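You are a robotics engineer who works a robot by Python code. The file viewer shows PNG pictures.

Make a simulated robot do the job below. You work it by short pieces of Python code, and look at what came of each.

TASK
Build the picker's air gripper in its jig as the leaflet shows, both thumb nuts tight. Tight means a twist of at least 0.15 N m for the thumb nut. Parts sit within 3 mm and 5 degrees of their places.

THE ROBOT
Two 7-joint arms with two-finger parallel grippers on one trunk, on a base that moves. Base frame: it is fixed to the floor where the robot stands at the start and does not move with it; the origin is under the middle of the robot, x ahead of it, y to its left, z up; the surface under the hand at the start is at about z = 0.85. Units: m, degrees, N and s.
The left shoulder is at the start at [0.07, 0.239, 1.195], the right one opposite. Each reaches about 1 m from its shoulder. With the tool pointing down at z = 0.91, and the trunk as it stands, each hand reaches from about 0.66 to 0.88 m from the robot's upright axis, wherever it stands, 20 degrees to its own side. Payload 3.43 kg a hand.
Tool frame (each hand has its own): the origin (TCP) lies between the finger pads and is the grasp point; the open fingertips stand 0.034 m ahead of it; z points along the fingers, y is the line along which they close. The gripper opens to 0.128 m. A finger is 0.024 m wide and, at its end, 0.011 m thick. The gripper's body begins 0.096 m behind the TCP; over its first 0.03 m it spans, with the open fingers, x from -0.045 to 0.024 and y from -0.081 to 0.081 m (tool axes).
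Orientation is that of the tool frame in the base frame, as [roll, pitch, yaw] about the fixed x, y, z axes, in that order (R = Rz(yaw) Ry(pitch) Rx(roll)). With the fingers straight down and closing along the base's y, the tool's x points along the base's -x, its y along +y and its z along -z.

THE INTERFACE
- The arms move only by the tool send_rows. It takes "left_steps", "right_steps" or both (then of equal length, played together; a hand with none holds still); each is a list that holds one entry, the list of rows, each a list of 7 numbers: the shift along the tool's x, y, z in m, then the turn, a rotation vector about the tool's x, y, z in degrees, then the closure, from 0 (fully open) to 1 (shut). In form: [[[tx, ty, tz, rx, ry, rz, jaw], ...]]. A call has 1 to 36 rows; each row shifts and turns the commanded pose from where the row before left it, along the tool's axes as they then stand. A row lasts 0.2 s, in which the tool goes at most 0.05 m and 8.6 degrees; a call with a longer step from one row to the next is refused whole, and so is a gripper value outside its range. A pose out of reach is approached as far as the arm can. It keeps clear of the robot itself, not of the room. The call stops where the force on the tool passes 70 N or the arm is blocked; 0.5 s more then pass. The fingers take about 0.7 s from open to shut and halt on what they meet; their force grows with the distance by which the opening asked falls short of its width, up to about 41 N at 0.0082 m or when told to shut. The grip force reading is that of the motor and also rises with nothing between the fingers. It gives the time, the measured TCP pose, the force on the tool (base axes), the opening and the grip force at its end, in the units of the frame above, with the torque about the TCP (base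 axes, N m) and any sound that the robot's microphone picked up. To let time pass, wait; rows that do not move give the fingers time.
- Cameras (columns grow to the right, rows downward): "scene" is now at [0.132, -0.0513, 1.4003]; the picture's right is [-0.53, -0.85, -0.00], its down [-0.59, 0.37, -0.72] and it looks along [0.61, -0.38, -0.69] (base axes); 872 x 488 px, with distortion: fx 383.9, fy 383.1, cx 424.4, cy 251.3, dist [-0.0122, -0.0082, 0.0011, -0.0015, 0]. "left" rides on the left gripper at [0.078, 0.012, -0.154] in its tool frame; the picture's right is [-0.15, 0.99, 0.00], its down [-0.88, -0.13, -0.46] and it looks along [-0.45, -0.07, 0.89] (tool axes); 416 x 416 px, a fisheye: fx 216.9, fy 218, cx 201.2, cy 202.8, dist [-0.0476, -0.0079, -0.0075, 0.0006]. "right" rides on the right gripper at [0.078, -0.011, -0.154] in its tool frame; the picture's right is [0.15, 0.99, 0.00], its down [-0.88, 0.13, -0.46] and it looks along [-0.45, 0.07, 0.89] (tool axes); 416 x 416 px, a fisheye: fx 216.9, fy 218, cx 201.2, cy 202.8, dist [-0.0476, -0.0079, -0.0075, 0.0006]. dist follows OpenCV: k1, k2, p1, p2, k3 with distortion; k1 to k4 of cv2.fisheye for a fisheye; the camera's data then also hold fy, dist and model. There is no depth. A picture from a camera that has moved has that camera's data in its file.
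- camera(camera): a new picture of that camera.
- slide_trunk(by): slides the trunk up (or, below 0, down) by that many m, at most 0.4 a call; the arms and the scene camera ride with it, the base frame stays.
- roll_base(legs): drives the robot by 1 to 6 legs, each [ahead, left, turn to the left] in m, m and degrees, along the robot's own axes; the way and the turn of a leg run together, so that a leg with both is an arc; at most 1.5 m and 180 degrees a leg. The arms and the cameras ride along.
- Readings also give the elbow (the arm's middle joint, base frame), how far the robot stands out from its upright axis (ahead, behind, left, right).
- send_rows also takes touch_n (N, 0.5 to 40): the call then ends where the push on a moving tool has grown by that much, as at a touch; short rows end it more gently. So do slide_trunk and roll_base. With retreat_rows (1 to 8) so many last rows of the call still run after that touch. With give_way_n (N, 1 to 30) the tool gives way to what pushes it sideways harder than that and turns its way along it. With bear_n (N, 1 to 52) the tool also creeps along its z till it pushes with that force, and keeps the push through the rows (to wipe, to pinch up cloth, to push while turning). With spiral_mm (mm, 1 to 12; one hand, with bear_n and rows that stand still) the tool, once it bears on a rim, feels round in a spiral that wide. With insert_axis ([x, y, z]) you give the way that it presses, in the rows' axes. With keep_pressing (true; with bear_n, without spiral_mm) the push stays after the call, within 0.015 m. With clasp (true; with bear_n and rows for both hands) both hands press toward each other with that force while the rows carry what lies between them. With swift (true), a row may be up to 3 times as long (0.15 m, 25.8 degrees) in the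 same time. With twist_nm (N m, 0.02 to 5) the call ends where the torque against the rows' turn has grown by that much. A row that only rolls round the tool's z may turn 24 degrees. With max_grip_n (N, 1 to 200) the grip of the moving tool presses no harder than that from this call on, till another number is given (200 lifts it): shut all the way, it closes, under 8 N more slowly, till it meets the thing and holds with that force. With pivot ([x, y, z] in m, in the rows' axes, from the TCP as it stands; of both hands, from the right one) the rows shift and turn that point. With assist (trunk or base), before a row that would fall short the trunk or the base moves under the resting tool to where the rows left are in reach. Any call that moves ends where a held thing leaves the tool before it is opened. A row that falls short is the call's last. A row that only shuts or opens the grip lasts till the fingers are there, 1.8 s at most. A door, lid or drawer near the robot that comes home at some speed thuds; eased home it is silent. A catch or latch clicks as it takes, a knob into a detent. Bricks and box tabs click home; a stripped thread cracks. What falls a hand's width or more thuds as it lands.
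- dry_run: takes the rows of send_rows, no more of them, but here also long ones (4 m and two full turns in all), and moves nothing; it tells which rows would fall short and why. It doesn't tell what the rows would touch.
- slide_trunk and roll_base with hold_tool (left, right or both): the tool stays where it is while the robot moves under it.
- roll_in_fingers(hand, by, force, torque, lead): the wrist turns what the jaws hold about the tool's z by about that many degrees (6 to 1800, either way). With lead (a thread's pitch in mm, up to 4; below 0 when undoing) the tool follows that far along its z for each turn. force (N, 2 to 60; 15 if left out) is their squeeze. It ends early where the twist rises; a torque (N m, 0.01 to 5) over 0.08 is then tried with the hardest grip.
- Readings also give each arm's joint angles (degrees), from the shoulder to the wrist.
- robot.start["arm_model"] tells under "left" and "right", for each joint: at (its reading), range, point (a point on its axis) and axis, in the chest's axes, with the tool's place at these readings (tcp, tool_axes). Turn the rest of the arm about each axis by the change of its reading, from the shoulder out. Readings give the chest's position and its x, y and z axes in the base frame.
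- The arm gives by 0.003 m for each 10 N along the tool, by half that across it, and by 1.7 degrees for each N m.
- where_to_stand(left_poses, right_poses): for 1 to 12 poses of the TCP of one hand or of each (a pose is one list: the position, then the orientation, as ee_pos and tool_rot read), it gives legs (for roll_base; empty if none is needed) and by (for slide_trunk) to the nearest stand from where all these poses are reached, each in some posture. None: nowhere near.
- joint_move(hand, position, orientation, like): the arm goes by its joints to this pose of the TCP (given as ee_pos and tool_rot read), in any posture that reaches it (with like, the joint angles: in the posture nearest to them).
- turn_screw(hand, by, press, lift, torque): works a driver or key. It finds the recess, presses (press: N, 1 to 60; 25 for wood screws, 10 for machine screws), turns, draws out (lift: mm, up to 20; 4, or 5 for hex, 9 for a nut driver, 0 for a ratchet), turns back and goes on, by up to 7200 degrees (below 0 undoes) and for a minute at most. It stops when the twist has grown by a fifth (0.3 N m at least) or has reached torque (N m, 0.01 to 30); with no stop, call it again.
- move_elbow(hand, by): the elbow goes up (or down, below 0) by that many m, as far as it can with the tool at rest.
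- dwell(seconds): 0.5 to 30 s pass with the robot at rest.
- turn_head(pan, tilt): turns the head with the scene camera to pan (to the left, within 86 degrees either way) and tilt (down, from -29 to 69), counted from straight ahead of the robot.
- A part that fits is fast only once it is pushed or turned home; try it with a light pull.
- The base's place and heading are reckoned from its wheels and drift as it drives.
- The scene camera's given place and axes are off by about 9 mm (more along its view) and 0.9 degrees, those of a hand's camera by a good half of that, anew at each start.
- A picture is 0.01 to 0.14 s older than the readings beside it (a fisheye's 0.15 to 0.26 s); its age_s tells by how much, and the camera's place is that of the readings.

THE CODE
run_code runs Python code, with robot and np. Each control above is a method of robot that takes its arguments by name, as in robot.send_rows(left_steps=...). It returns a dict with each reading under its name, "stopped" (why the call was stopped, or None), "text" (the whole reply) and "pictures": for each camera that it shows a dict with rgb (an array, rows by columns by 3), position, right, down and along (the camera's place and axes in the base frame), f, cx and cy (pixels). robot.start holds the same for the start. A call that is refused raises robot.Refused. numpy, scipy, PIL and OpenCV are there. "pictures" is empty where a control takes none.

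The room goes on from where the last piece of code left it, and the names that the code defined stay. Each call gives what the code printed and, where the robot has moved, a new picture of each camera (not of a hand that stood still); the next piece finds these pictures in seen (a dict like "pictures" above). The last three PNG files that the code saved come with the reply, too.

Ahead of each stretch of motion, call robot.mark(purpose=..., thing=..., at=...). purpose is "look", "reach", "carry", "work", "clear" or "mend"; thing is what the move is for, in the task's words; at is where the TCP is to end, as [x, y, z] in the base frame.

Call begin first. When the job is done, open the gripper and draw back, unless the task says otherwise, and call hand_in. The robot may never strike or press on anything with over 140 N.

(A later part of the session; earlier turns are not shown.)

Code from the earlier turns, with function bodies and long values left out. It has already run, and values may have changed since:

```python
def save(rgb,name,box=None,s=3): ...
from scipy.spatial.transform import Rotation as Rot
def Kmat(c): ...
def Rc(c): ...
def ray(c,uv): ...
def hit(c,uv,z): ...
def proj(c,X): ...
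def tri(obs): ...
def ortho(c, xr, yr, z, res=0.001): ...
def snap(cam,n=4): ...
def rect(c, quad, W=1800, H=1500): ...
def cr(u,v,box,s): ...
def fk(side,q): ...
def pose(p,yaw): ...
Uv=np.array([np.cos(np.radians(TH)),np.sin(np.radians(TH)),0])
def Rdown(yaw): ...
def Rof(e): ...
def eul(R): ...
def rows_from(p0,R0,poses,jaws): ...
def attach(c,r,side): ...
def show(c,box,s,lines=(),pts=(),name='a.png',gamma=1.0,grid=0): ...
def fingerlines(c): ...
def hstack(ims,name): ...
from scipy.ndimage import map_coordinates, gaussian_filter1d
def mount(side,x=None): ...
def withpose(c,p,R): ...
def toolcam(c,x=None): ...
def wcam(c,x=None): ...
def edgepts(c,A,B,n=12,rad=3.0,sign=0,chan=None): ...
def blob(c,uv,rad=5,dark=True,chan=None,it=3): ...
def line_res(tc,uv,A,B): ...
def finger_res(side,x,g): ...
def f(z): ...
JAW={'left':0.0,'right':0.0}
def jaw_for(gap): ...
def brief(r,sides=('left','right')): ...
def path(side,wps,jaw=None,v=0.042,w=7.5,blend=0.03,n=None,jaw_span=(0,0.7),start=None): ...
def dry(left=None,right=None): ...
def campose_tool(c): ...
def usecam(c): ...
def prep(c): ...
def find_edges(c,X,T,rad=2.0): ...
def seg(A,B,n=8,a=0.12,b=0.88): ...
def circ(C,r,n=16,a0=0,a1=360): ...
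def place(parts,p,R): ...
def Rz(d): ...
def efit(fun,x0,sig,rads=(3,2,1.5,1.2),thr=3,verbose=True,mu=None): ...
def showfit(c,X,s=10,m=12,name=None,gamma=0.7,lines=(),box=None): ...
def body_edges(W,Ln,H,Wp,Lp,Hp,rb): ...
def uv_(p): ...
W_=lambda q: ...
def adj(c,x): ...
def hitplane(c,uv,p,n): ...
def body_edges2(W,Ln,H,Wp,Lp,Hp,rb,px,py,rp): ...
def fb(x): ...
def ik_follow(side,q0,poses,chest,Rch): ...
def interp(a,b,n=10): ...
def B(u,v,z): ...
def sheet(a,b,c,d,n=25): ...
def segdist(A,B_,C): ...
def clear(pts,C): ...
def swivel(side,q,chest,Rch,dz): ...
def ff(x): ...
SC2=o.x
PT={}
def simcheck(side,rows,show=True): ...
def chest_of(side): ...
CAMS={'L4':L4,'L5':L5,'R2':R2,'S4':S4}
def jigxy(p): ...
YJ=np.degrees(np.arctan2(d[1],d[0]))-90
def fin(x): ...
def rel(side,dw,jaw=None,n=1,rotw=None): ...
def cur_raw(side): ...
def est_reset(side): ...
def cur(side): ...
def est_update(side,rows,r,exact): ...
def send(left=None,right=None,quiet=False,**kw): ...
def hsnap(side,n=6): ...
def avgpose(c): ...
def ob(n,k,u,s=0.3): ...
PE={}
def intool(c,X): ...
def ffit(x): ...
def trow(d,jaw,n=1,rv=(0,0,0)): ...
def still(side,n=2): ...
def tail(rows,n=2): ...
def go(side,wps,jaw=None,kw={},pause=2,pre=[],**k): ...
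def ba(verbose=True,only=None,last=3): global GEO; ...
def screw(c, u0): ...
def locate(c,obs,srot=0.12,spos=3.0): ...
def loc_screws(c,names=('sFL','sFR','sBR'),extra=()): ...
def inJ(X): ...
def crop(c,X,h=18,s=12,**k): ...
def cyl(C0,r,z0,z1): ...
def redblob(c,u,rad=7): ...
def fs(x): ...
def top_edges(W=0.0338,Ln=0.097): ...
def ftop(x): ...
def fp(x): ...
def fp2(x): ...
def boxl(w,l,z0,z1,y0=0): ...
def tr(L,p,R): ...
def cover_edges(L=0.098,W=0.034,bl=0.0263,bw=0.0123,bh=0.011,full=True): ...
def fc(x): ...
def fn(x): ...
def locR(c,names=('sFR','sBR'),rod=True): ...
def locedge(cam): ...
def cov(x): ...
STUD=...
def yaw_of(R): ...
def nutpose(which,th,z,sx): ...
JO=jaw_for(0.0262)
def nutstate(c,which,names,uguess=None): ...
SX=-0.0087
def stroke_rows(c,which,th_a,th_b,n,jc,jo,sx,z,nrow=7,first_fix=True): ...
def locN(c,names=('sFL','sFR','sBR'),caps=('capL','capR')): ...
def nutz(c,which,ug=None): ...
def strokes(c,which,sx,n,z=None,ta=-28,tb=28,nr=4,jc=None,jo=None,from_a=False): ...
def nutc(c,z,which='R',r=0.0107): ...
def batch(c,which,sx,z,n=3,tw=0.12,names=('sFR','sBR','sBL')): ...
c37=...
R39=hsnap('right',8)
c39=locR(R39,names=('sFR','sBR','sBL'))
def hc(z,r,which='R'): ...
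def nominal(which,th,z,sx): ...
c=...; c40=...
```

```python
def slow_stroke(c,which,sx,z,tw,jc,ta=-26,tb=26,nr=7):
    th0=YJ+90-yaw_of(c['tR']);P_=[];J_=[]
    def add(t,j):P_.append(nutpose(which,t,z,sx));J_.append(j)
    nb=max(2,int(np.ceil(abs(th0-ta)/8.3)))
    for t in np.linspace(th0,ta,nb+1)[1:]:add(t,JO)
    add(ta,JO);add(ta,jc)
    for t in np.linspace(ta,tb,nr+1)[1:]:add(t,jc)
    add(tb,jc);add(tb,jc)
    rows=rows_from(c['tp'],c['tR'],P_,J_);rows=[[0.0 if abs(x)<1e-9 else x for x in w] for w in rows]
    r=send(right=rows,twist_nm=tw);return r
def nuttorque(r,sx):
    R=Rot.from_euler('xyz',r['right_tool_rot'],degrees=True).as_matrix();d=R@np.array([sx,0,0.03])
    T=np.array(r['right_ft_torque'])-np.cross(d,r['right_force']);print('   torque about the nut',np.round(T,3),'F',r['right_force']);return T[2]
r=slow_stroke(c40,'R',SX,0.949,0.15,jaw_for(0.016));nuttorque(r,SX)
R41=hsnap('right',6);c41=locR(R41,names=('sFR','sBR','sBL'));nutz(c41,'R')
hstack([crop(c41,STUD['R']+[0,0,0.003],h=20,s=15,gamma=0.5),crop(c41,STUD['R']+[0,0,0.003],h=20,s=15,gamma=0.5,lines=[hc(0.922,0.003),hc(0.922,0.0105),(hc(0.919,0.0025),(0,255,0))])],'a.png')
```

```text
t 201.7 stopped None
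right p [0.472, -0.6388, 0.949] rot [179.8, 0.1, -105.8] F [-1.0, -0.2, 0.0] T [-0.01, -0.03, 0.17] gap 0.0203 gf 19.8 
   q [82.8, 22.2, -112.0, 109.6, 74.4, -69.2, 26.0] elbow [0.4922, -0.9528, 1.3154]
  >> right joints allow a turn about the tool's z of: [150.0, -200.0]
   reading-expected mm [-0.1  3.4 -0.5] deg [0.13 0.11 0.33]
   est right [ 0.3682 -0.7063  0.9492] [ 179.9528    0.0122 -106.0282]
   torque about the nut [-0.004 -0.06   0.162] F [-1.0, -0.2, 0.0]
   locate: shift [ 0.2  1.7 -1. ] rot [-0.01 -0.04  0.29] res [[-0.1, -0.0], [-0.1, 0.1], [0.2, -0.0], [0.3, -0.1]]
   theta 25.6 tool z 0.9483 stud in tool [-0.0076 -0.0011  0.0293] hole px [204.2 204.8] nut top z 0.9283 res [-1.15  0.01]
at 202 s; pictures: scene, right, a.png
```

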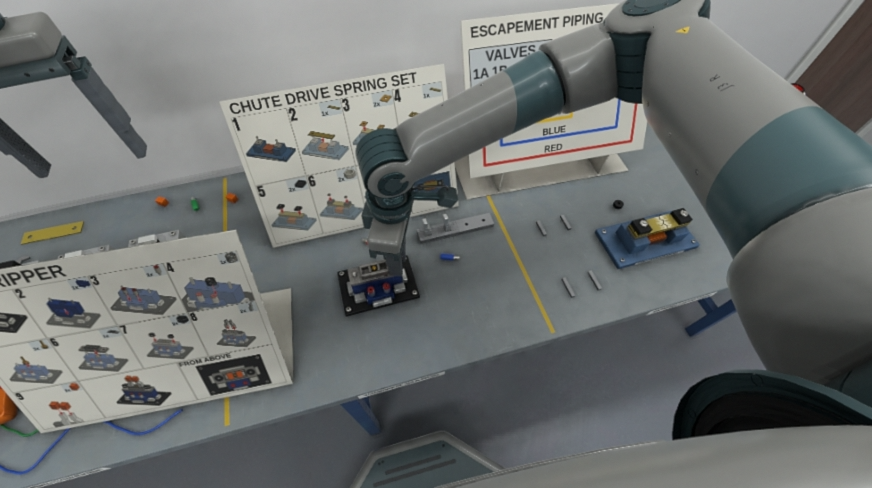

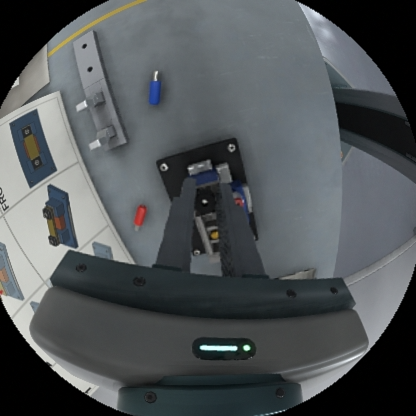

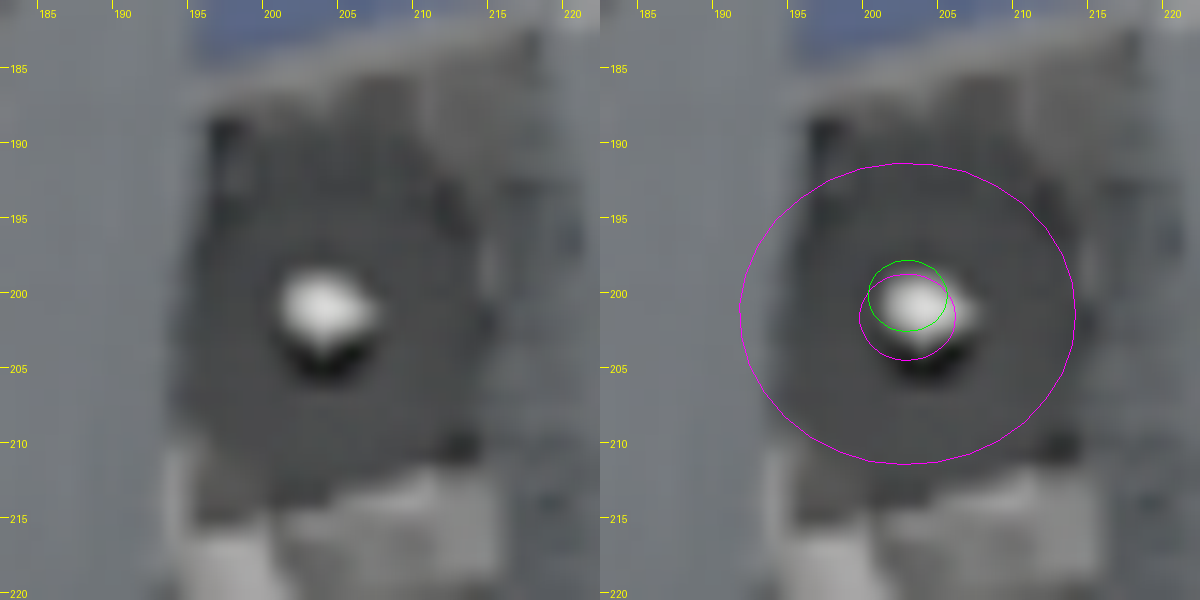

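```python
def tighten(c,which,sx,z,tw=0.22,ta=-22,tb=22,step=2.5,jc=1.0):
    th0=YJ+90-yaw_of(c['tR']);P_=[(c['tp'],c['tR'])];J_=[JO]
    def add(t,j):P_.append(nutpose(which,t,z,sx));J_.append(j)
    nb=max(2,int(np.ceil(abs(th0-ta)/8.3)))
    for t in np.linspace(th0,ta,nb+1)[1:]:add(t,JO)
    add(ta,JO);add(ta,jc);add(ta,jc);add(ta,jc)
    cl=lambda rows:[[0.0 if abs(x)<1e-9 else x for x in w] for w in rows]
    r=send(right=cl(rows_from(c['tp'],c['tR'],P_,J_)));nuttorque(r,sx)
    n=int(round((tb-ta)/step));P_=[nutpose(which,t,z,sx) for t in np.linspace(ta,tb,n+1)[1:]]
    rows=tail(cl(rows_from(*nutpose(which,ta,z,sx),P_,[jc]*n)),3)
    r=send(right=rows,twist_nm=tw);nuttorque(r,sx);return r
r=tighten(c41,'R',SX,0.949)
```

```text
t 204.7 stopped None
right p [0.4802, -0.6408, 0.9509] rot [179.8, 0.4, -58.6] F [0.0, 1.0, 0.2] T [-0.07, 0.07, 0.01] gap 0.0202 gf 40.9 
   q [85.9, 21.3, -115.8, 108.5, 76.7, -65.3, -21.7] elbow [0.4967, -0.9466, 1.3351]
  >> right joints allow a turn about the tool's z of: [200.0, -150.0]
   reading-expected mm [0.  1.4 0.2] deg [ 0.3   0.22 -0.17]
   est right [ 0.3758 -0.7076  0.95  ] [179.9459   0.1108 -58.4523]
   torque about the nut [-0.101  0.069  0.015] F [0.0, 1.0, 0.2]
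t 206.8 stopped stopped in row 6 (right hand): the torque grew by the amount asked; the commanded pose is now the measured one
right p [0.4778, -0.6414, 0.9502] rot [179.9, 0.1, -68.9] F [0.3, -0.1, -0.4] T [0.07, -0.04, -0.19] gap 0.0196 gf 40.5 
   q [85.0, 21.6, -114.6, 108.8, 76.1, -66.7, -11.3] elbow [0.496, -0.9509, 1.3283]
  >> right joints allow a turn about the tool's z of: [190.0, -160.0]
  >> stopped in row 6 (right hand): the torque grew by the amount asked; the commanded pose is now the measured one
   est right [ 0.374  -0.7075  0.9502] [179.8931   0.0323 -68.8892]
   torque about the nut [ 0.076 -0.03  -0.188] F [0.3, -0.1, -0.4]
at 207 s; pictures: scene, right
```

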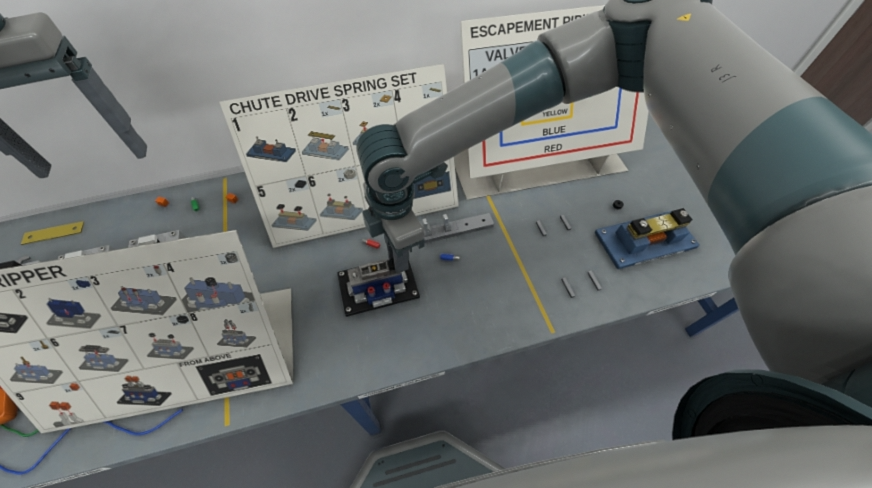

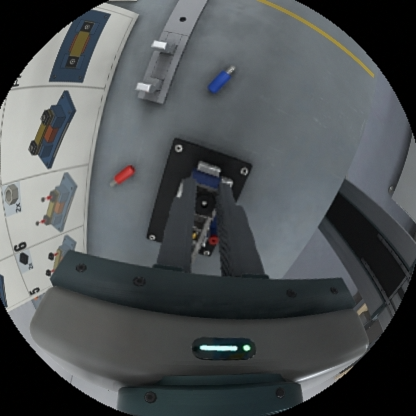

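```python
def turn_on(which,sx,deg,step=2.0,guard=0.65):
    p,R=cur(side:='right');n=int(np.ceil(deg/step));C=p+R@np.array([sx,0,0]);P_=[]
    for t in np.linspace(0,deg,n+1)[1:]:
        R1=R@Rot.from_rotvec([0,0,np.radians(t)]).as_matrix();P_.append((C-R1@np.array([sx,0,0]),R1))
    rows=tail(rows_from(p,R,P_,[JAW['right']]*n),4)
    r=send(right=rows,twist_nm=guard);nuttorque(r,sx);return r
r=turn_on('R',SX,8)
```

```text
t 208.8 stopped None
right p [0.4774, -0.6404, 0.9512] rot [179.8, 0.0, -76.3] F [-2.7, -1.7, 2.1] T [0.0, 0.03, 0.13] gap 0.0196 gf 41.4 
   q [84.4, 21.8, -113.8, 108.8, 75.9, -67.5, -4.1] elbow [0.4914, -0.9515, 1.3256]
  >> right joints allow a turn about the tool's z of: [180.0, -170.0]
   reading-expected mm [0.4 1.1 0.4] deg [-0.06  0.12  0.6 ]
   est right [ 0.373  -0.7071  0.9504] [179.8269  -0.0115 -76.5875]
   torque about the nut [ 0.033 -0.056  0.104] F [-2.7, -1.7, 2.1]
at 209 s; pictures: scene, right
```

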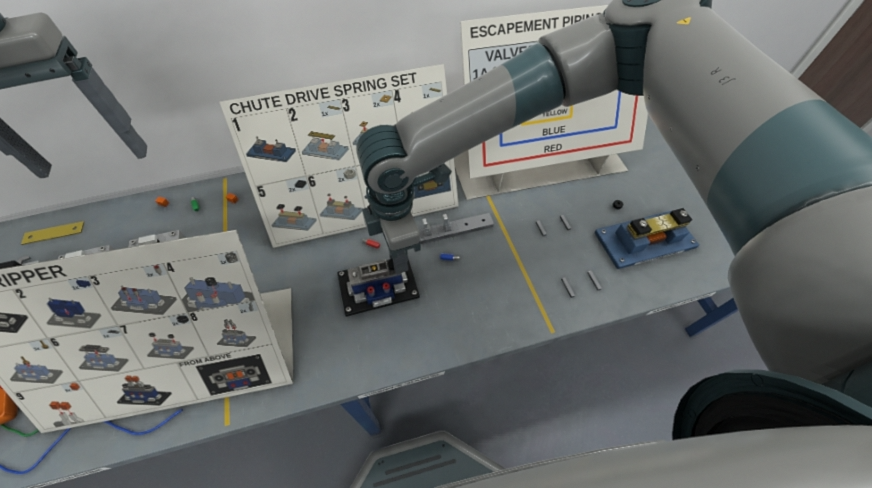

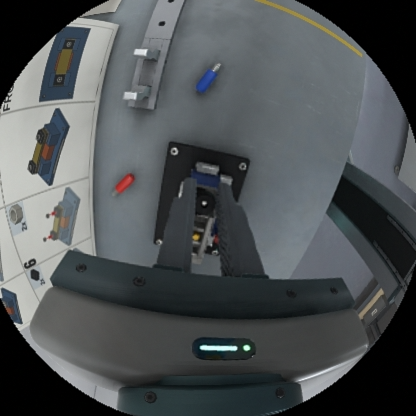

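```python
print(r['text'])
r=turn_on('R',SX,21,step=1.5,guard=0.17)
```

```text
time: 208.8
left_ee_pos: [0.5215, -0.2517, 1.218]
left_tool_rot: [179.8, 0.3, -170.1]
left_force: [0.1, -0.1, -0.3]
left_mean force: [-0.38, 0.19, 0.0]
left_ft_torque: [0.02, -0.02, -0.04]
left_finger_gap: 0.1116
left_gripper_force: 0.1
left_joint angles: [115.9, 48.2, -115.9, 100.7, -74.8, 81.0, -131.2]
left_elbow: [0.2368, -0.0703, 1.4987]
right_ee_pos: [0.4774, -0.6404, 0.9512]
right_tool_rot: [179.8, 0.0, -76.3]
right_force: [-2.7, -1.7, 2.1]
right_mean force: [-2.59, -1.42, 2.01]
right_ft_torque: [0.0, 0.03, 0.13]
right_finger_gap: 0.0196
right_gripper_force: 41.4
right_joint angles: [84.4, 21.8, -113.8, 108.8, 75.9, -67.5, -4.1]
right_elbow: [0.4914, -0.9515, 1.3256]
right joints allow a turn about the tool's z of: [180.0, -170.0]
trunk travel left (down, up): [-0.858, 0.082]
robot x, y, heading: [-0.0337, -0.6586, 8.7]
stands out: [0.663, 0.299, 0.625, 0.445]
chest position: [-0.0276, -0.6539, 1.3763]
chest axes: [[0.9886, 0.1508, -0.0038], [-0.1508, 0.9886, -0.0008], [0.0036, 0.0014, 1.0]]
head pan, tilt: [-15.0, 57.9]
t 212.5 stopped stopped in row 10 (right hand): the torque grew by the amount asked; the commanded pose is now the measured one
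right p [0.4758, -0.6425, 0.9512] rot [179.7, -0.2, -89.4] F [-0.1, -1.0, 0.6] T [0.05, -0.13, -0.08] gap 0.0196 gf 40.6 
   q [83.2, 22.3, -112.2, 109.2, 75.2, -69.1, 8.9] elbow [0.4918, -0.954, 1.3176]
  >> right joints allow a turn about the tool's z of: [170.0, -180.0]
  >> stopped in row 10 (right hand): the torque grew by the amount asked; the commanded pose is now the measured one
   est right [ 0.3709 -0.7081  0.9506] [179.6846  -0.2355 -89.373 ]
   torque about the nut [ 0.075 -0.133 -0.081] F [-0.1, -1.0, 0.6]
at 213 s; pictures: scene, right
```

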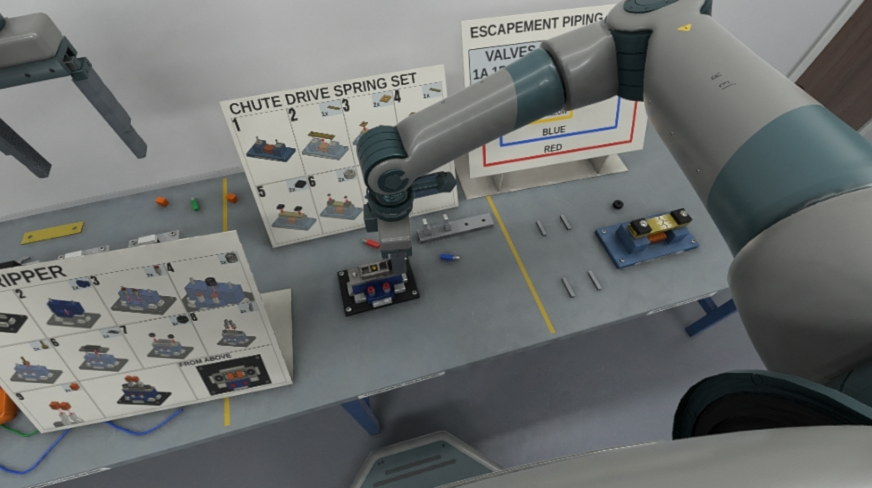

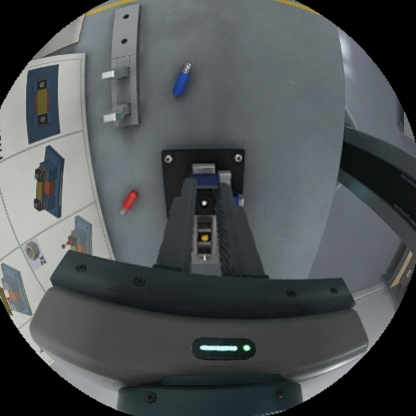

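```python
R42=hsnap('right',10);c42=locR(R42,names=('sFR','sBR'))
mid=(PT['j1']+PT['j2'])/2-[0,0,0.025]
ims=[crop(cc,mid,h=45,s=7,gamma=0.8) for cc in (c42,c41)]
hstack(ims,'a.png')
S=snap('scene',10);Sa=adj(S,SC2+PE['S4']);S5=Sa
hstack([crop(Sa,mid,h=30,s=11,gamma=0.8),crop(Sa,PT['nut2'],h=30,s=11,gamma=0.8,pts=[PT['nut2']])],'b.png')
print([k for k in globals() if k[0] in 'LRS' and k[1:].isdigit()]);print(list(CAMS))
```

```text
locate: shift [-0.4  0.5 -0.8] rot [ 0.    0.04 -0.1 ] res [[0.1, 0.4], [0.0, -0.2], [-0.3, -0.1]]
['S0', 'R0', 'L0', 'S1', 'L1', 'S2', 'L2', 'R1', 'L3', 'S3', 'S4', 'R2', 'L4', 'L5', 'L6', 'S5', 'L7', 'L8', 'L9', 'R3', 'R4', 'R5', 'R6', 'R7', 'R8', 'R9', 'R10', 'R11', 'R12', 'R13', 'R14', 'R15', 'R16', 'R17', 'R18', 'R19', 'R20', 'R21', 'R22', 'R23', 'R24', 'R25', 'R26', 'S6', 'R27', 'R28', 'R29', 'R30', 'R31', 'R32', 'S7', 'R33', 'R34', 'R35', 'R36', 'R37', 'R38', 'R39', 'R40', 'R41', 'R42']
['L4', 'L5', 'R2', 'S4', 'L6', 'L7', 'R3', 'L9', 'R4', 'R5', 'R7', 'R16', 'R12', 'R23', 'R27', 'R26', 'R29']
at 213 s; pictures: a.png, b.png
```

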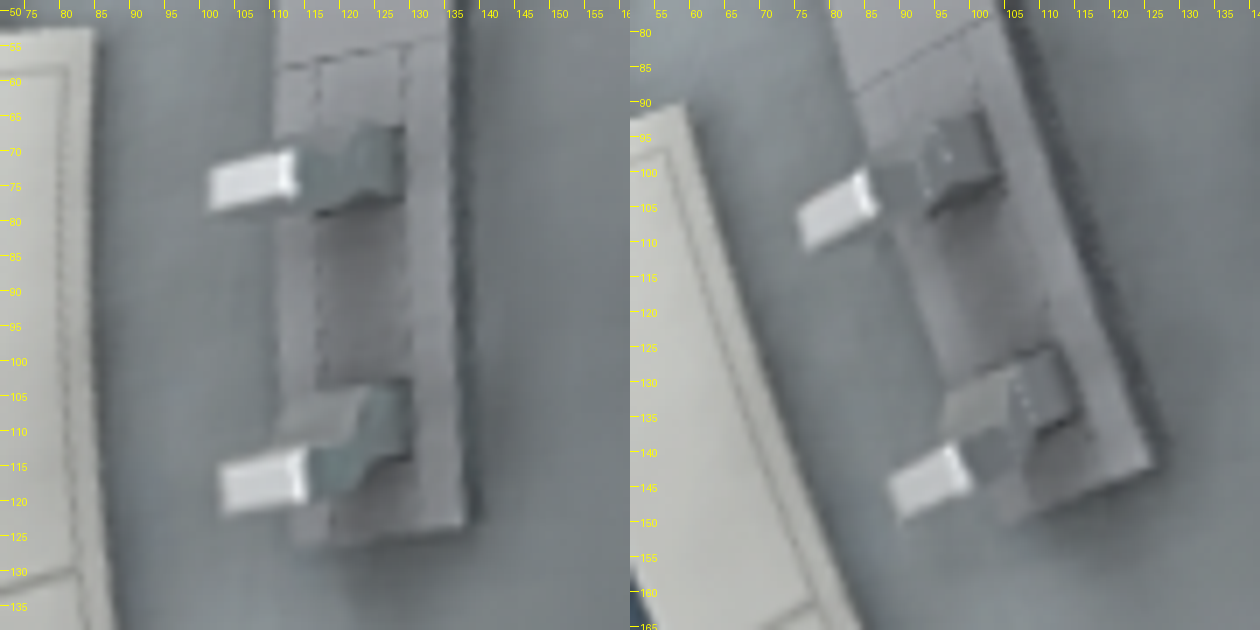

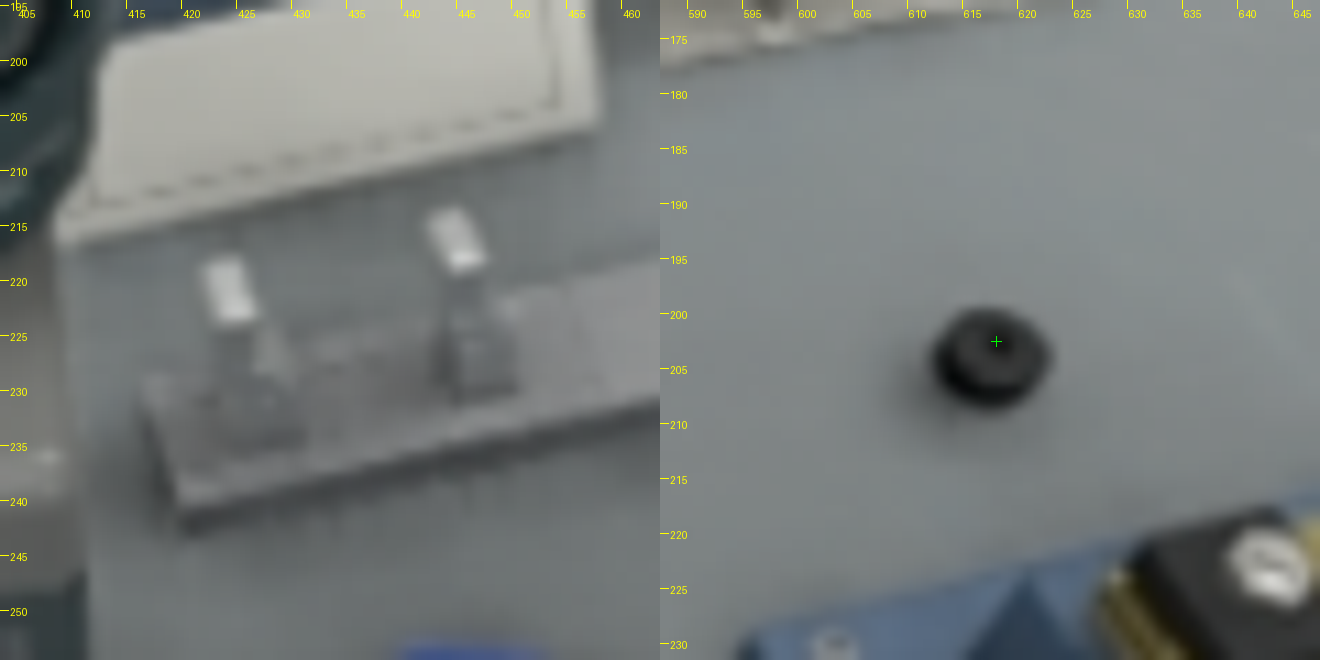

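```python
Rn=Rdown(YJ+20);N2=PT['nut2'].copy()
pg=N2-Rn@np.array([0.0087,0,0]);pg[2]=0.8495+0.034+0.0035
p,R=cur('right')
robot.mark(purpose='clear',thing='first thumb nut',at=[float(x) for x in p+[0,0,0.035]])
r=send(right=[[0,0,0,0,0,0,jaw_for(0.03)]],quiet=True)
robot.mark(purpose='reach',thing='second thumb nut',at=[float(x) for x in pg])
wps=[(p+[0,0,0.05],R),(pg+[0,0,0.10],Rn),(pg+[0,0,0.028],Rn)]
rows=tail(path('right',wps,jaw_for(0.042),v=0.047,blend=0.03,jaw_span=(0.2,0.8)),3);print(len(rows));simcheck('right',rows)
t=dry(right=rows);print(t[:300])
assert 'every row is in reach' in t
r=send(right=rows)
R43=hsnap('right',8)
crop(R43,N2,h=45,s=9,gamma=0.7,pts=[N2]).save('a.png')
```

```text
reading-expected mm [-0.1  0.4  0.3] deg [-0.03 -0.09  0.01]
   est right [ 0.3708 -0.7079  0.9507] [179.7314  -0.2407 -89.3681]
19
right rows 19 link axes to leaflet 0.225 chute 0.273 end elbow [ 0.1494 -1.2532  1.3265] q [  80.   64. -113.   74.   95.  -58.  -11.]
every row is in reach
t 217.8 stopped None
right p [0.6233, -1.1529, 0.9136] rot [179.8, -0.2, -150.1] F [0.1, 0.1, -0.1] T [0.02, -0.02, -0.04] gap 0.0427 gf 0.1 
   q [79.8, 63.8, -112.2, 74.8, 94.1, -58.6, -10.5] elbow [0.3375, -1.217, 1.3258]
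  >> right joints allow a turn about the tool's z of: [180.0, -160.0]
   reading-expected mm [-0.5  1.  -1.5] deg [0.08 0.3  0.09]
   est right [ 0.4379 -1.2358  0.9145] [ 179.9412   -0.0862 -150.0929]
at 218 s; pictures: scene, right, a.png
```

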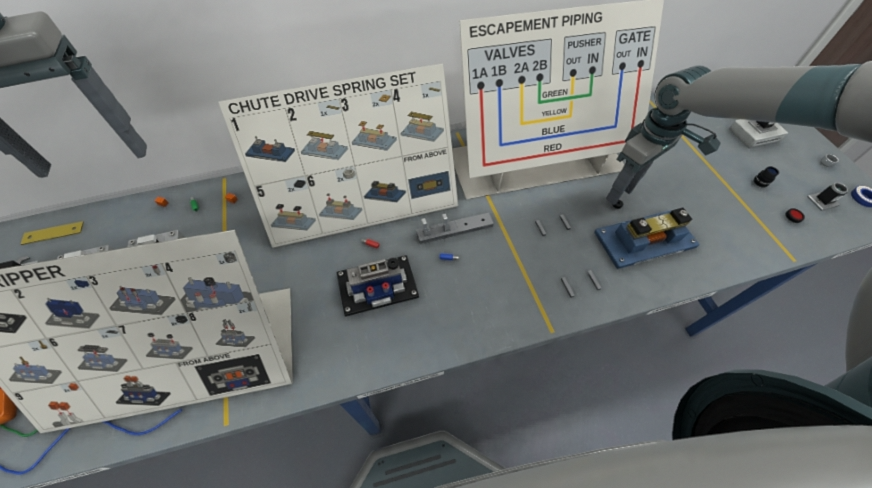

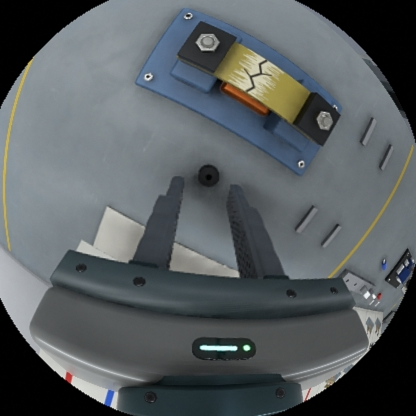

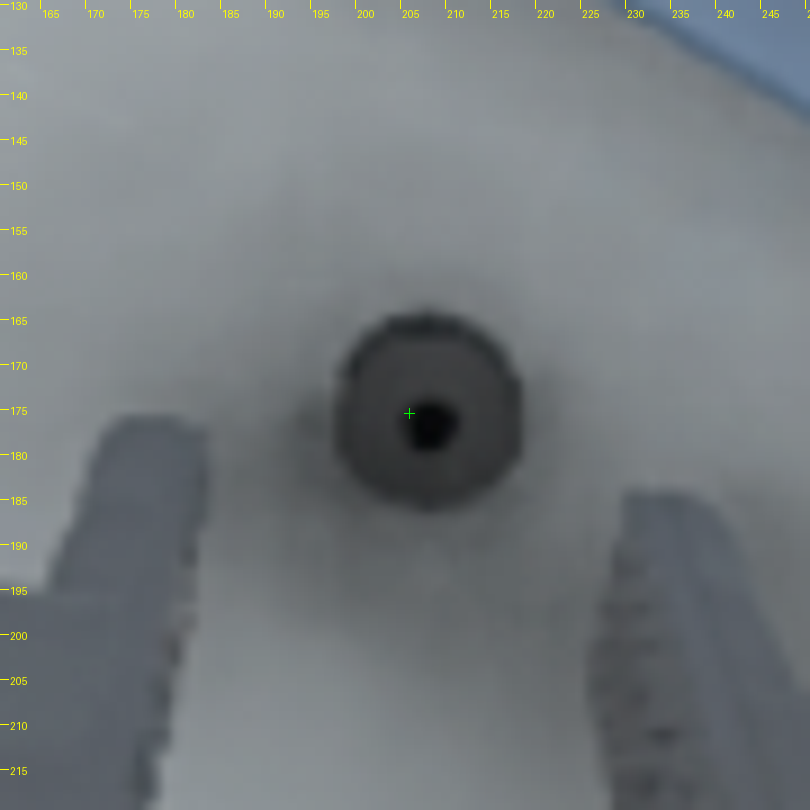

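```python
u=blob(R43,(208.2,176.8),5.5);print(u)
for z in(0.858,0.8615,0.865):
    X=hit(R43,u,z);print(z,uv_(X),intool(R43,X))
S8=adj(snap('scene',10),SC2+PE['S4'])
print('tri',[uv_(x) if i==0 else x for i,x in enumerate(tri([(R43,u),(Sa,(618.3,202.9))]))])
# width check
img=np.asarray(R43['rgb'],float).mean(2);xs=np.arange(190,226,0.1);pr=map_coordinates(img,[xs*0+176,xs],order=3);g=np.gradient(pr)
xl,xr=xs[:120][g[:120].argmin()],xs[240:][g[240:].argmax()];print(xl,xr,np.linalg.norm(hit(R43,(xl,176),0.859)-hit(R43,(xr,176),0.859)))
C0=(STUD['R']+STUD['L'])/2
hstack([crop(S8,C0,h=32,s=10,gamma=0.7),crop(S8,C0,h=32,s=10,gamma=0.7,lines=[hc(0.922,0.0105),(hc(0.910,0.0105),(0,255,0))])],'a.png')
```

```text
[208.2843 176.9244]
0.858 [ 0.4308 -1.236   0.858 ] [0.0066 0.0023 0.0565]
0.8615 [ 0.4298 -1.2367  0.8615] [0.0078 0.002  0.053 ]
0.865 [ 0.4287 -1.2374  0.865 ] [0.0091 0.0017 0.0495]
tri [array([ 0.4286, -1.2372,  0.8625]), [array([ 0.2, -0.8]), array([-0.2, -0.3])]]
197.59999999999957 218.59999999999837 0.021684531255072588
at 218 s; pictures: a.png
```

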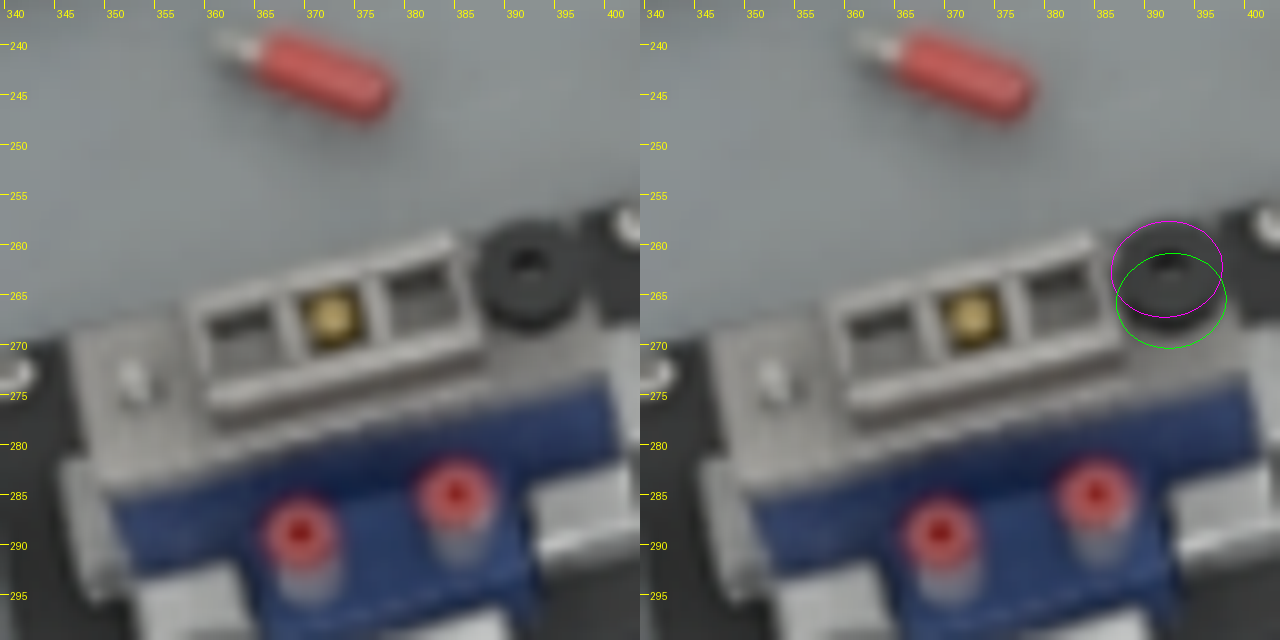

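```python
A=intool(R43,hit(R43,u,0.862));d=A-np.array([0.0085,0,0.0255]);print(d)
rows=trow(d*[1,1,0.55],jaw_for(0.036),1)+trow(d*[0,0,0.33],jaw_for(0.031),1)+trow(d*[0,0,0.12],jaw_for(0.029),1)+trow([0,0,0],jaw_for(0.029),1)+trow([0,0,0],jaw_for(0.016),3)
r=send(right=rows)
R44=hsnap('right',8)
u2=blob(R44,(205,188),6);print(u2)
show(R44,(165,150,245,230),10,name='a.png',gamma=0.6,grid=5,pts=[u2]);
```

```text
[-0.0005  0.0019  0.027 ]
t 219.7 stopped None
right p [0.6227, -1.1509, 0.8869] rot [179.7, -0.2, -150.1] F [-0.6, 0.0, -0.1] T [0.0, 0.06, 0.04] gap 0.0196 gf 20.5 
   q [77.2, 61.8, -113.3, 72.0, 95.4, -55.4, -11.5] elbow [0.3448, -1.2094, 1.3152]
  >> right joints allow a turn about the tool's z of: [180.0, -160.0]
   reading-expected mm [ 0.4  0.5 -0.6] deg [0.13 0.28 0.01]
   est right [ 0.4377 -1.2337  0.8873] [ 179.8856   -0.1413 -150.0896]
[206.4164 188.5055]
at 220 s; pictures: scene, right, a.png
```

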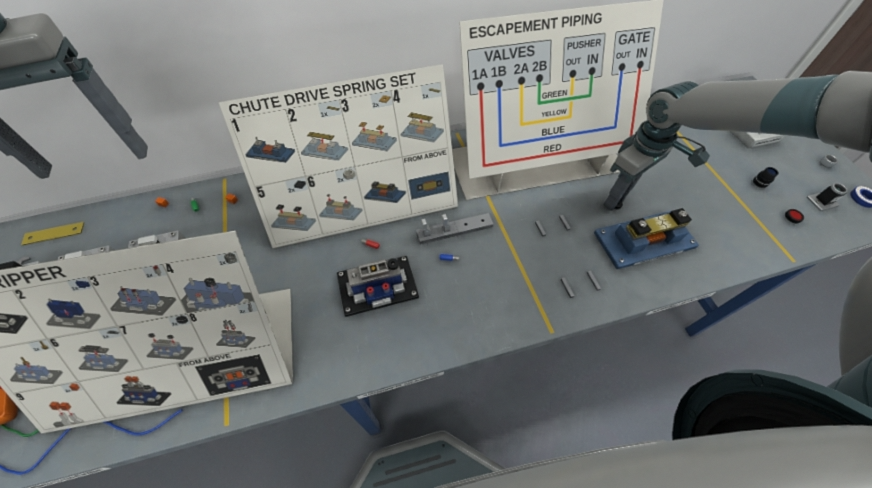

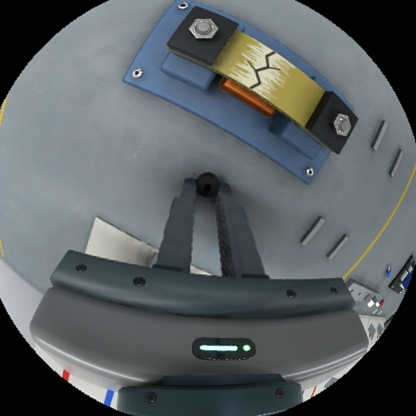

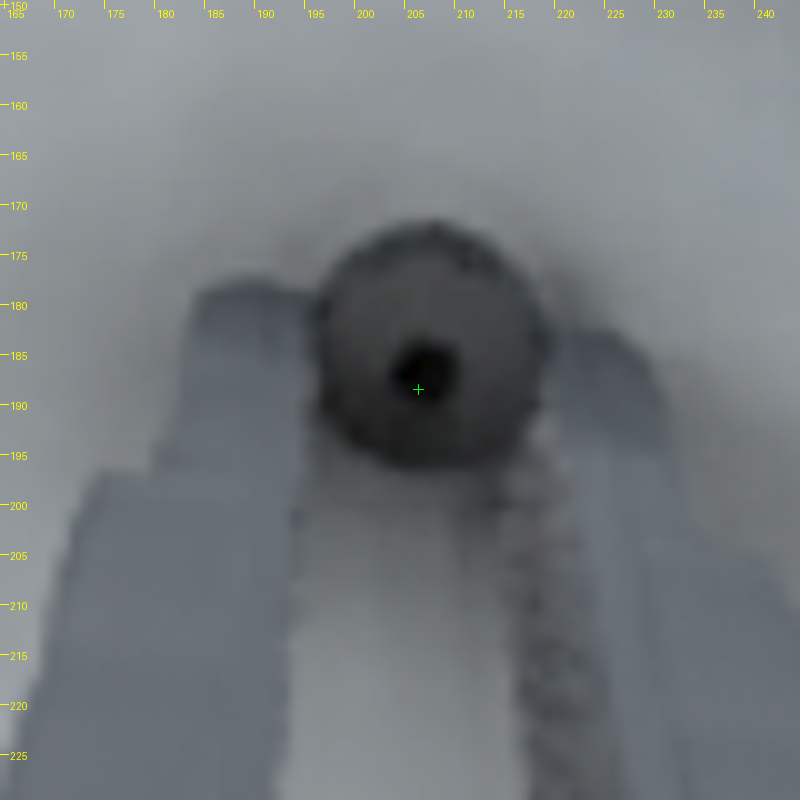

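```python
u2=blob(R44,(207.1,186.7),4.5);print(u2)
NT=intool(R44,hit(R44,u2,0.862));print('nut top in tool',NT)
SL=0.0085
pL,RL=nutpose('L',-26,0.919+0.007+0.012+NT[2],NT[0])
p,R=cur('right')
robot.mark(purpose='carry',thing='second thumb nut',at=[float(x) for x in pL-[0,0,0.0096]])
wps=[(p+[0,0,0.10],R),(pL+[0,0,0.035],RL),(pL,RL)]
rows=tail(path('right',wps,None,v=0.045,blend=0.035),3);print(len(rows));simcheck('right',rows)
t=dry(right=rows);assert 'every row is in reach' in t,t
r=send(right=rows)
R45=hsnap('right',8)
show(R45,(110,100,320,310),4,name='a.png',gamma=0.8,grid=20,pts=[PT[n] for n in('sFL','sFR','sBL','sBR','capL','capR','rod')]+[STUD['L'],STUD['R']]);
```

```text
[206.8649 187.3204]
nut top in tool [0.0077 0.     0.0253]
22
right rows 22 link axes to leaflet 0.134 chute 0.268 end elbow [ 0.3619 -0.9303  1.3227] q [  85.   10. -111.  102.   80.  -69.  -22.]
t 224.7 stopped None
right p [0.4582, -0.5479, 0.9642] rot [-180.0, 0.4, -54.3] F [0.0, 0.1, -1.5] T [0.01, 0.03, 0.02] gap 0.0196 gf 20.1 
   q [84.5, 10.3, -111.4, 102.8, 79.0, -69.1, -21.5] elbow [0.5001, -0.8655, 1.3254]
  >> right joints allow a turn about the tool's z of: [200.0, -150.0]
   reading-expected mm [0.1 3.2 0.4] deg [ 0.36  0.15 -0.18]
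   est right [ 0.3678 -0.6146  0.9634] [-179.994     0.0965  -54.1664]
at 225 s; pictures: scene, right, a.png
```

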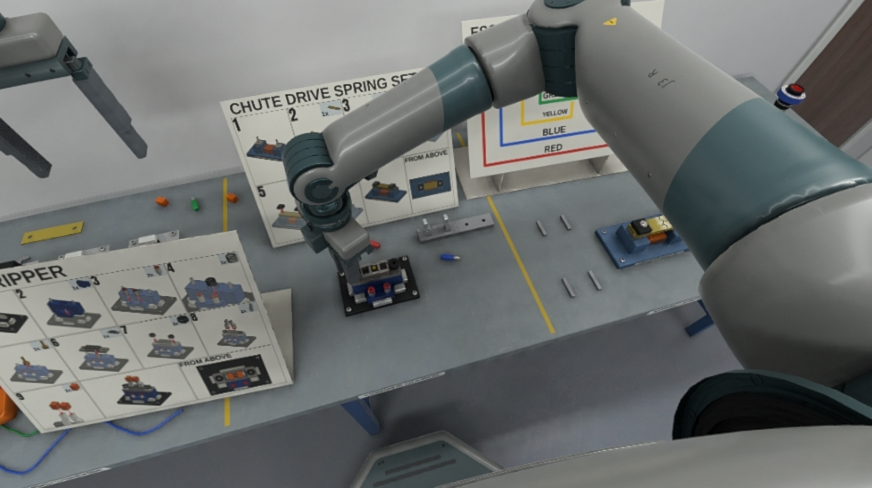

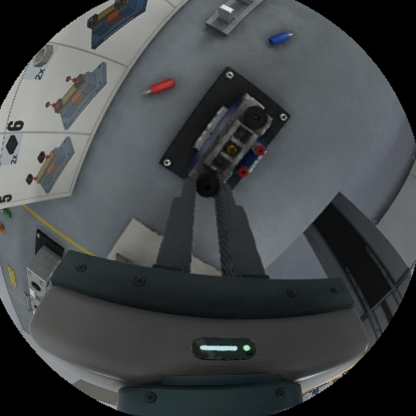

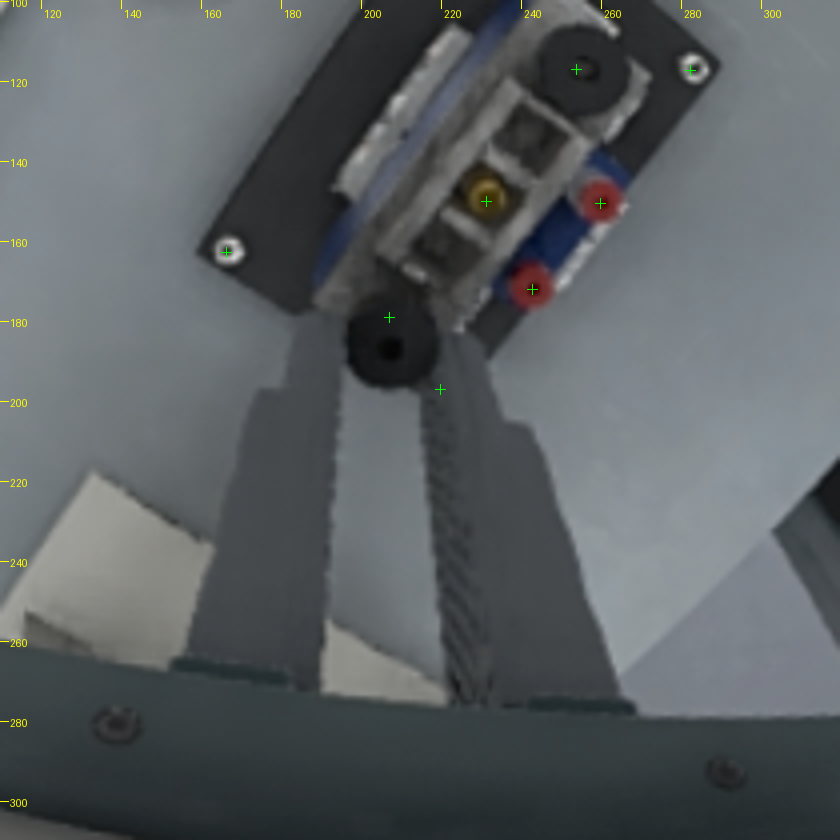

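```python
c45=loc_screws(R45,('sBL','sFR','sBR'))
ur=blob(c45,proj(c45,PT['rod']),7,False,(1,0.5,-1.5));print('rod',uv_(hit(c45,ur,PT['rod'][2])),uv_(PT['rod']))
for n in('capL','capR'):
    uu=blob(c45,proj(c45,PT[n]),8,False,(1,-.5,-.5));print(n,uv_(hit(c45,uu,PT[n][2])),uv_(PT[n]))
un=blob(c45,(207.1,186.7),4.0);print(un)
print('stud in tool',intool(c45,STUD['L']),'nut',intool(c45,hit(c45,un,c45['tp'][2]-NT[2])))
# stud places seen in the pictures taken while working the first nut
for nm,cc in(('42',c42),('41',c41),('40',c40)):
    print(nm,np.round(proj(cc,STUD['L']),1))
hstack([crop(c45,STUD['R'],h=16,s=13,gamma=0.5,lines=[hc(0.922,0.0105),hc(0.922,0.003)]),crop(c45,STUD['L']+[0,0,0.012],h=16,s=13,gamma=0.5,pts=[un]),crop(c42,STUD['L'],h=16,s=13,gamma=0.8,lines=[hc(0.919,0.0025,'L'),(hc(0.910,0.0025,'L'),(0,255,0))])],'a.png')
```

```text
locate: shift [ 0.   1.2 -0.8] rot [ 0.01 -0.01 -0.07] res [[-0.1, -0.0], [-0.1, 0.0], [0.2, 0.0]]
rod [ 0.3725 -0.6604  0.9239] [ 0.3712 -0.6601  0.9239]
capL [ 0.3411 -0.6453  0.8996] [ 0.3402 -0.6458  0.8996]
capR [ 0.3412 -0.6752  0.8997] [ 0.3407 -0.6757  0.8997]
[207.1228 186.8799]
stud in tool [0.0096 0.0009 0.0437] nut [0.0082 0.0002 0.0253]
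42 [203.7 261.1]
41 [222.5 258.1]
40 [226.3 256.9]
at 225 s; pictures: a.png
```

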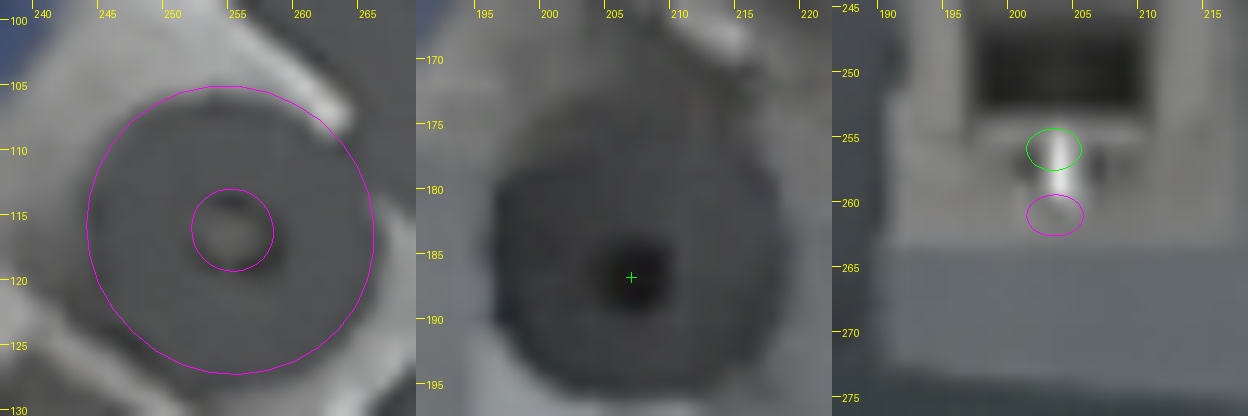

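```python
A=intool(c45,STUD['L']+0.0003*Uv);d=A-np.array([0.008,0.0001,0]);print(d)
j=JAW['right']
rows=trow([d[0],d[1],0.002],j,1)+trow([0,0,0.002],j,1)+trow([0,0,0.009],j,5)
r=send(right=rows,touch_n=4)
R46=hsnap('right',8);c46=loc_screws(R46,('sBL','sFR','sBR'))
un=blob(c46,(207.1,186.7),4.0);print(un)
print('stud in tool',intool(c46,STUD['L']),'nut',intool(c46,hit(c46,un,c46['tp'][2]-NT[2])))
hstack([show(c45,(185,160,230,205),13,name=None,gamma=0.5,grid=5),show(c46,(185,160,230,205),13,name=None,gamma=0.5,grid=5)],'a.png')
```

```text
[0.0017 0.0005 0.0437]
t 226.3 stopped stopped in row 5 (right hand): the force on the tool changed by as much as was asked; the commanded pose now lies on the row's line, as far along as the tool got
right p [0.4581, -0.5519, 0.9566] rot [-180.0, 0.4, -54.3] F [0.6, -0.1, 1.6] T [-0.05, 0.0, -0.01] gap 0.0196 gf 20.1 
   q [83.9, 10.6, -111.7, 102.6, 78.4, -68.8, -21.7] elbow [0.5002, -0.8655, 1.3214]
  >> right joints allow a turn about the tool's z of: [200.0, -150.0]
  >> stopped in row 5 (right hand): the force on the tool changed by as much as was asked; the commanded pose now lies on the row's line, as far along as the tool got
   est right [ 0.3677 -0.6159  0.9561] [179.9957   0.3746 -54.3082]
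   locate: shift [ 0.3 -1.4  0.6] rot [ 0.01 -0.01  0.01] res [[0.0, 0.1], [-0.1, -0.0], [0.1, -0.1]]
[207.347  186.5022]
stud in tool [ 0.0061 -0.0006  0.0377] nut [0.0086 0.0003 0.0253]
at 226 s; pictures: scene, right, a.png
```

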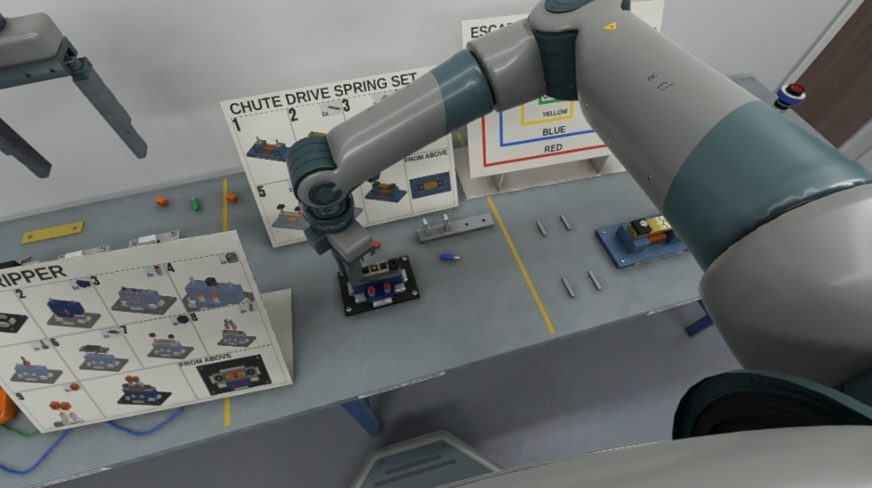

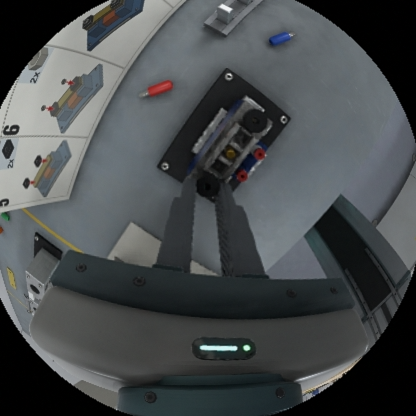

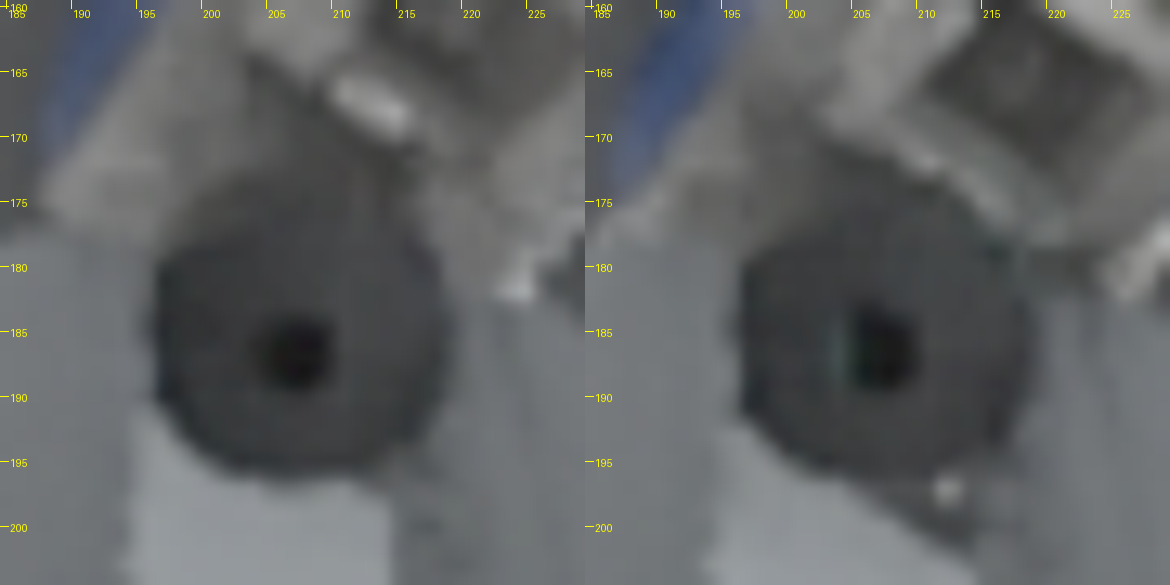

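```python
rows=trow([-0.0021,-0.0008,-0.001],j,1)+trow([0,0,0],j,1)+trow([0,0,0.006],j,5)
r=send(right=rows,touch_n=4)
R47=hsnap('right',8);c47=loc_screws(R47,('sBL','sFR','sBR'))
un=blob(c47,(207.1,186.7),4.0);print(un)
print('stud in tool',intool(c47,STUD['L']),'nut',intool(c47,hit(c47,un,c47['tp'][2]-NT[2])))
hstack([show(c46,(185,160,230,205),13,name=None,gamma=0.5,grid=5),show(c47,(185,160,230,205),13,name=None,gamma=0.5,grid=5)],'a.png')
```

```text
t 228.3 stopped stopped in row 7 (right hand): the force on the tool changed by as much as was asked; the commanded pose now lies on the row's line, as far along as the tool got
right p [0.458, -0.5499, 0.956] rot [179.9, 0.5, -54.3] F [-0.9, 0.2, 0.2] T [0.05, 0.1, -0.01] gap 0.0196 gf 20.4 
   q [83.7, 10.3, -111.5, 102.2, 78.5, -68.9, -21.9] elbow [0.4973, -0.8659, 1.3177]
  >> right joints allow a turn about the tool's z of: [200.0, -150.0]
  >> stopped in row 7 (right hand): the force on the tool changed by as much as was asked; the commanded pose now lies on the row's line, as far along as the tool got
   est right [ 0.3683 -0.6135  0.9553] [179.9504   0.4754 -54.2868]
   locate: shift [-0.1 -0.9  0.6] rot [ 0.   -0.01  0.02] res [[0.0, 0.1], [-0.1, -0.0], [0.1, -0.1]]
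[207.4685 186.622 ]
stud in tool [0.0088 0.0008 0.0369] nut [0.0085 0.0004 0.0253]
at 228 s; pictures: scene, a.png
```

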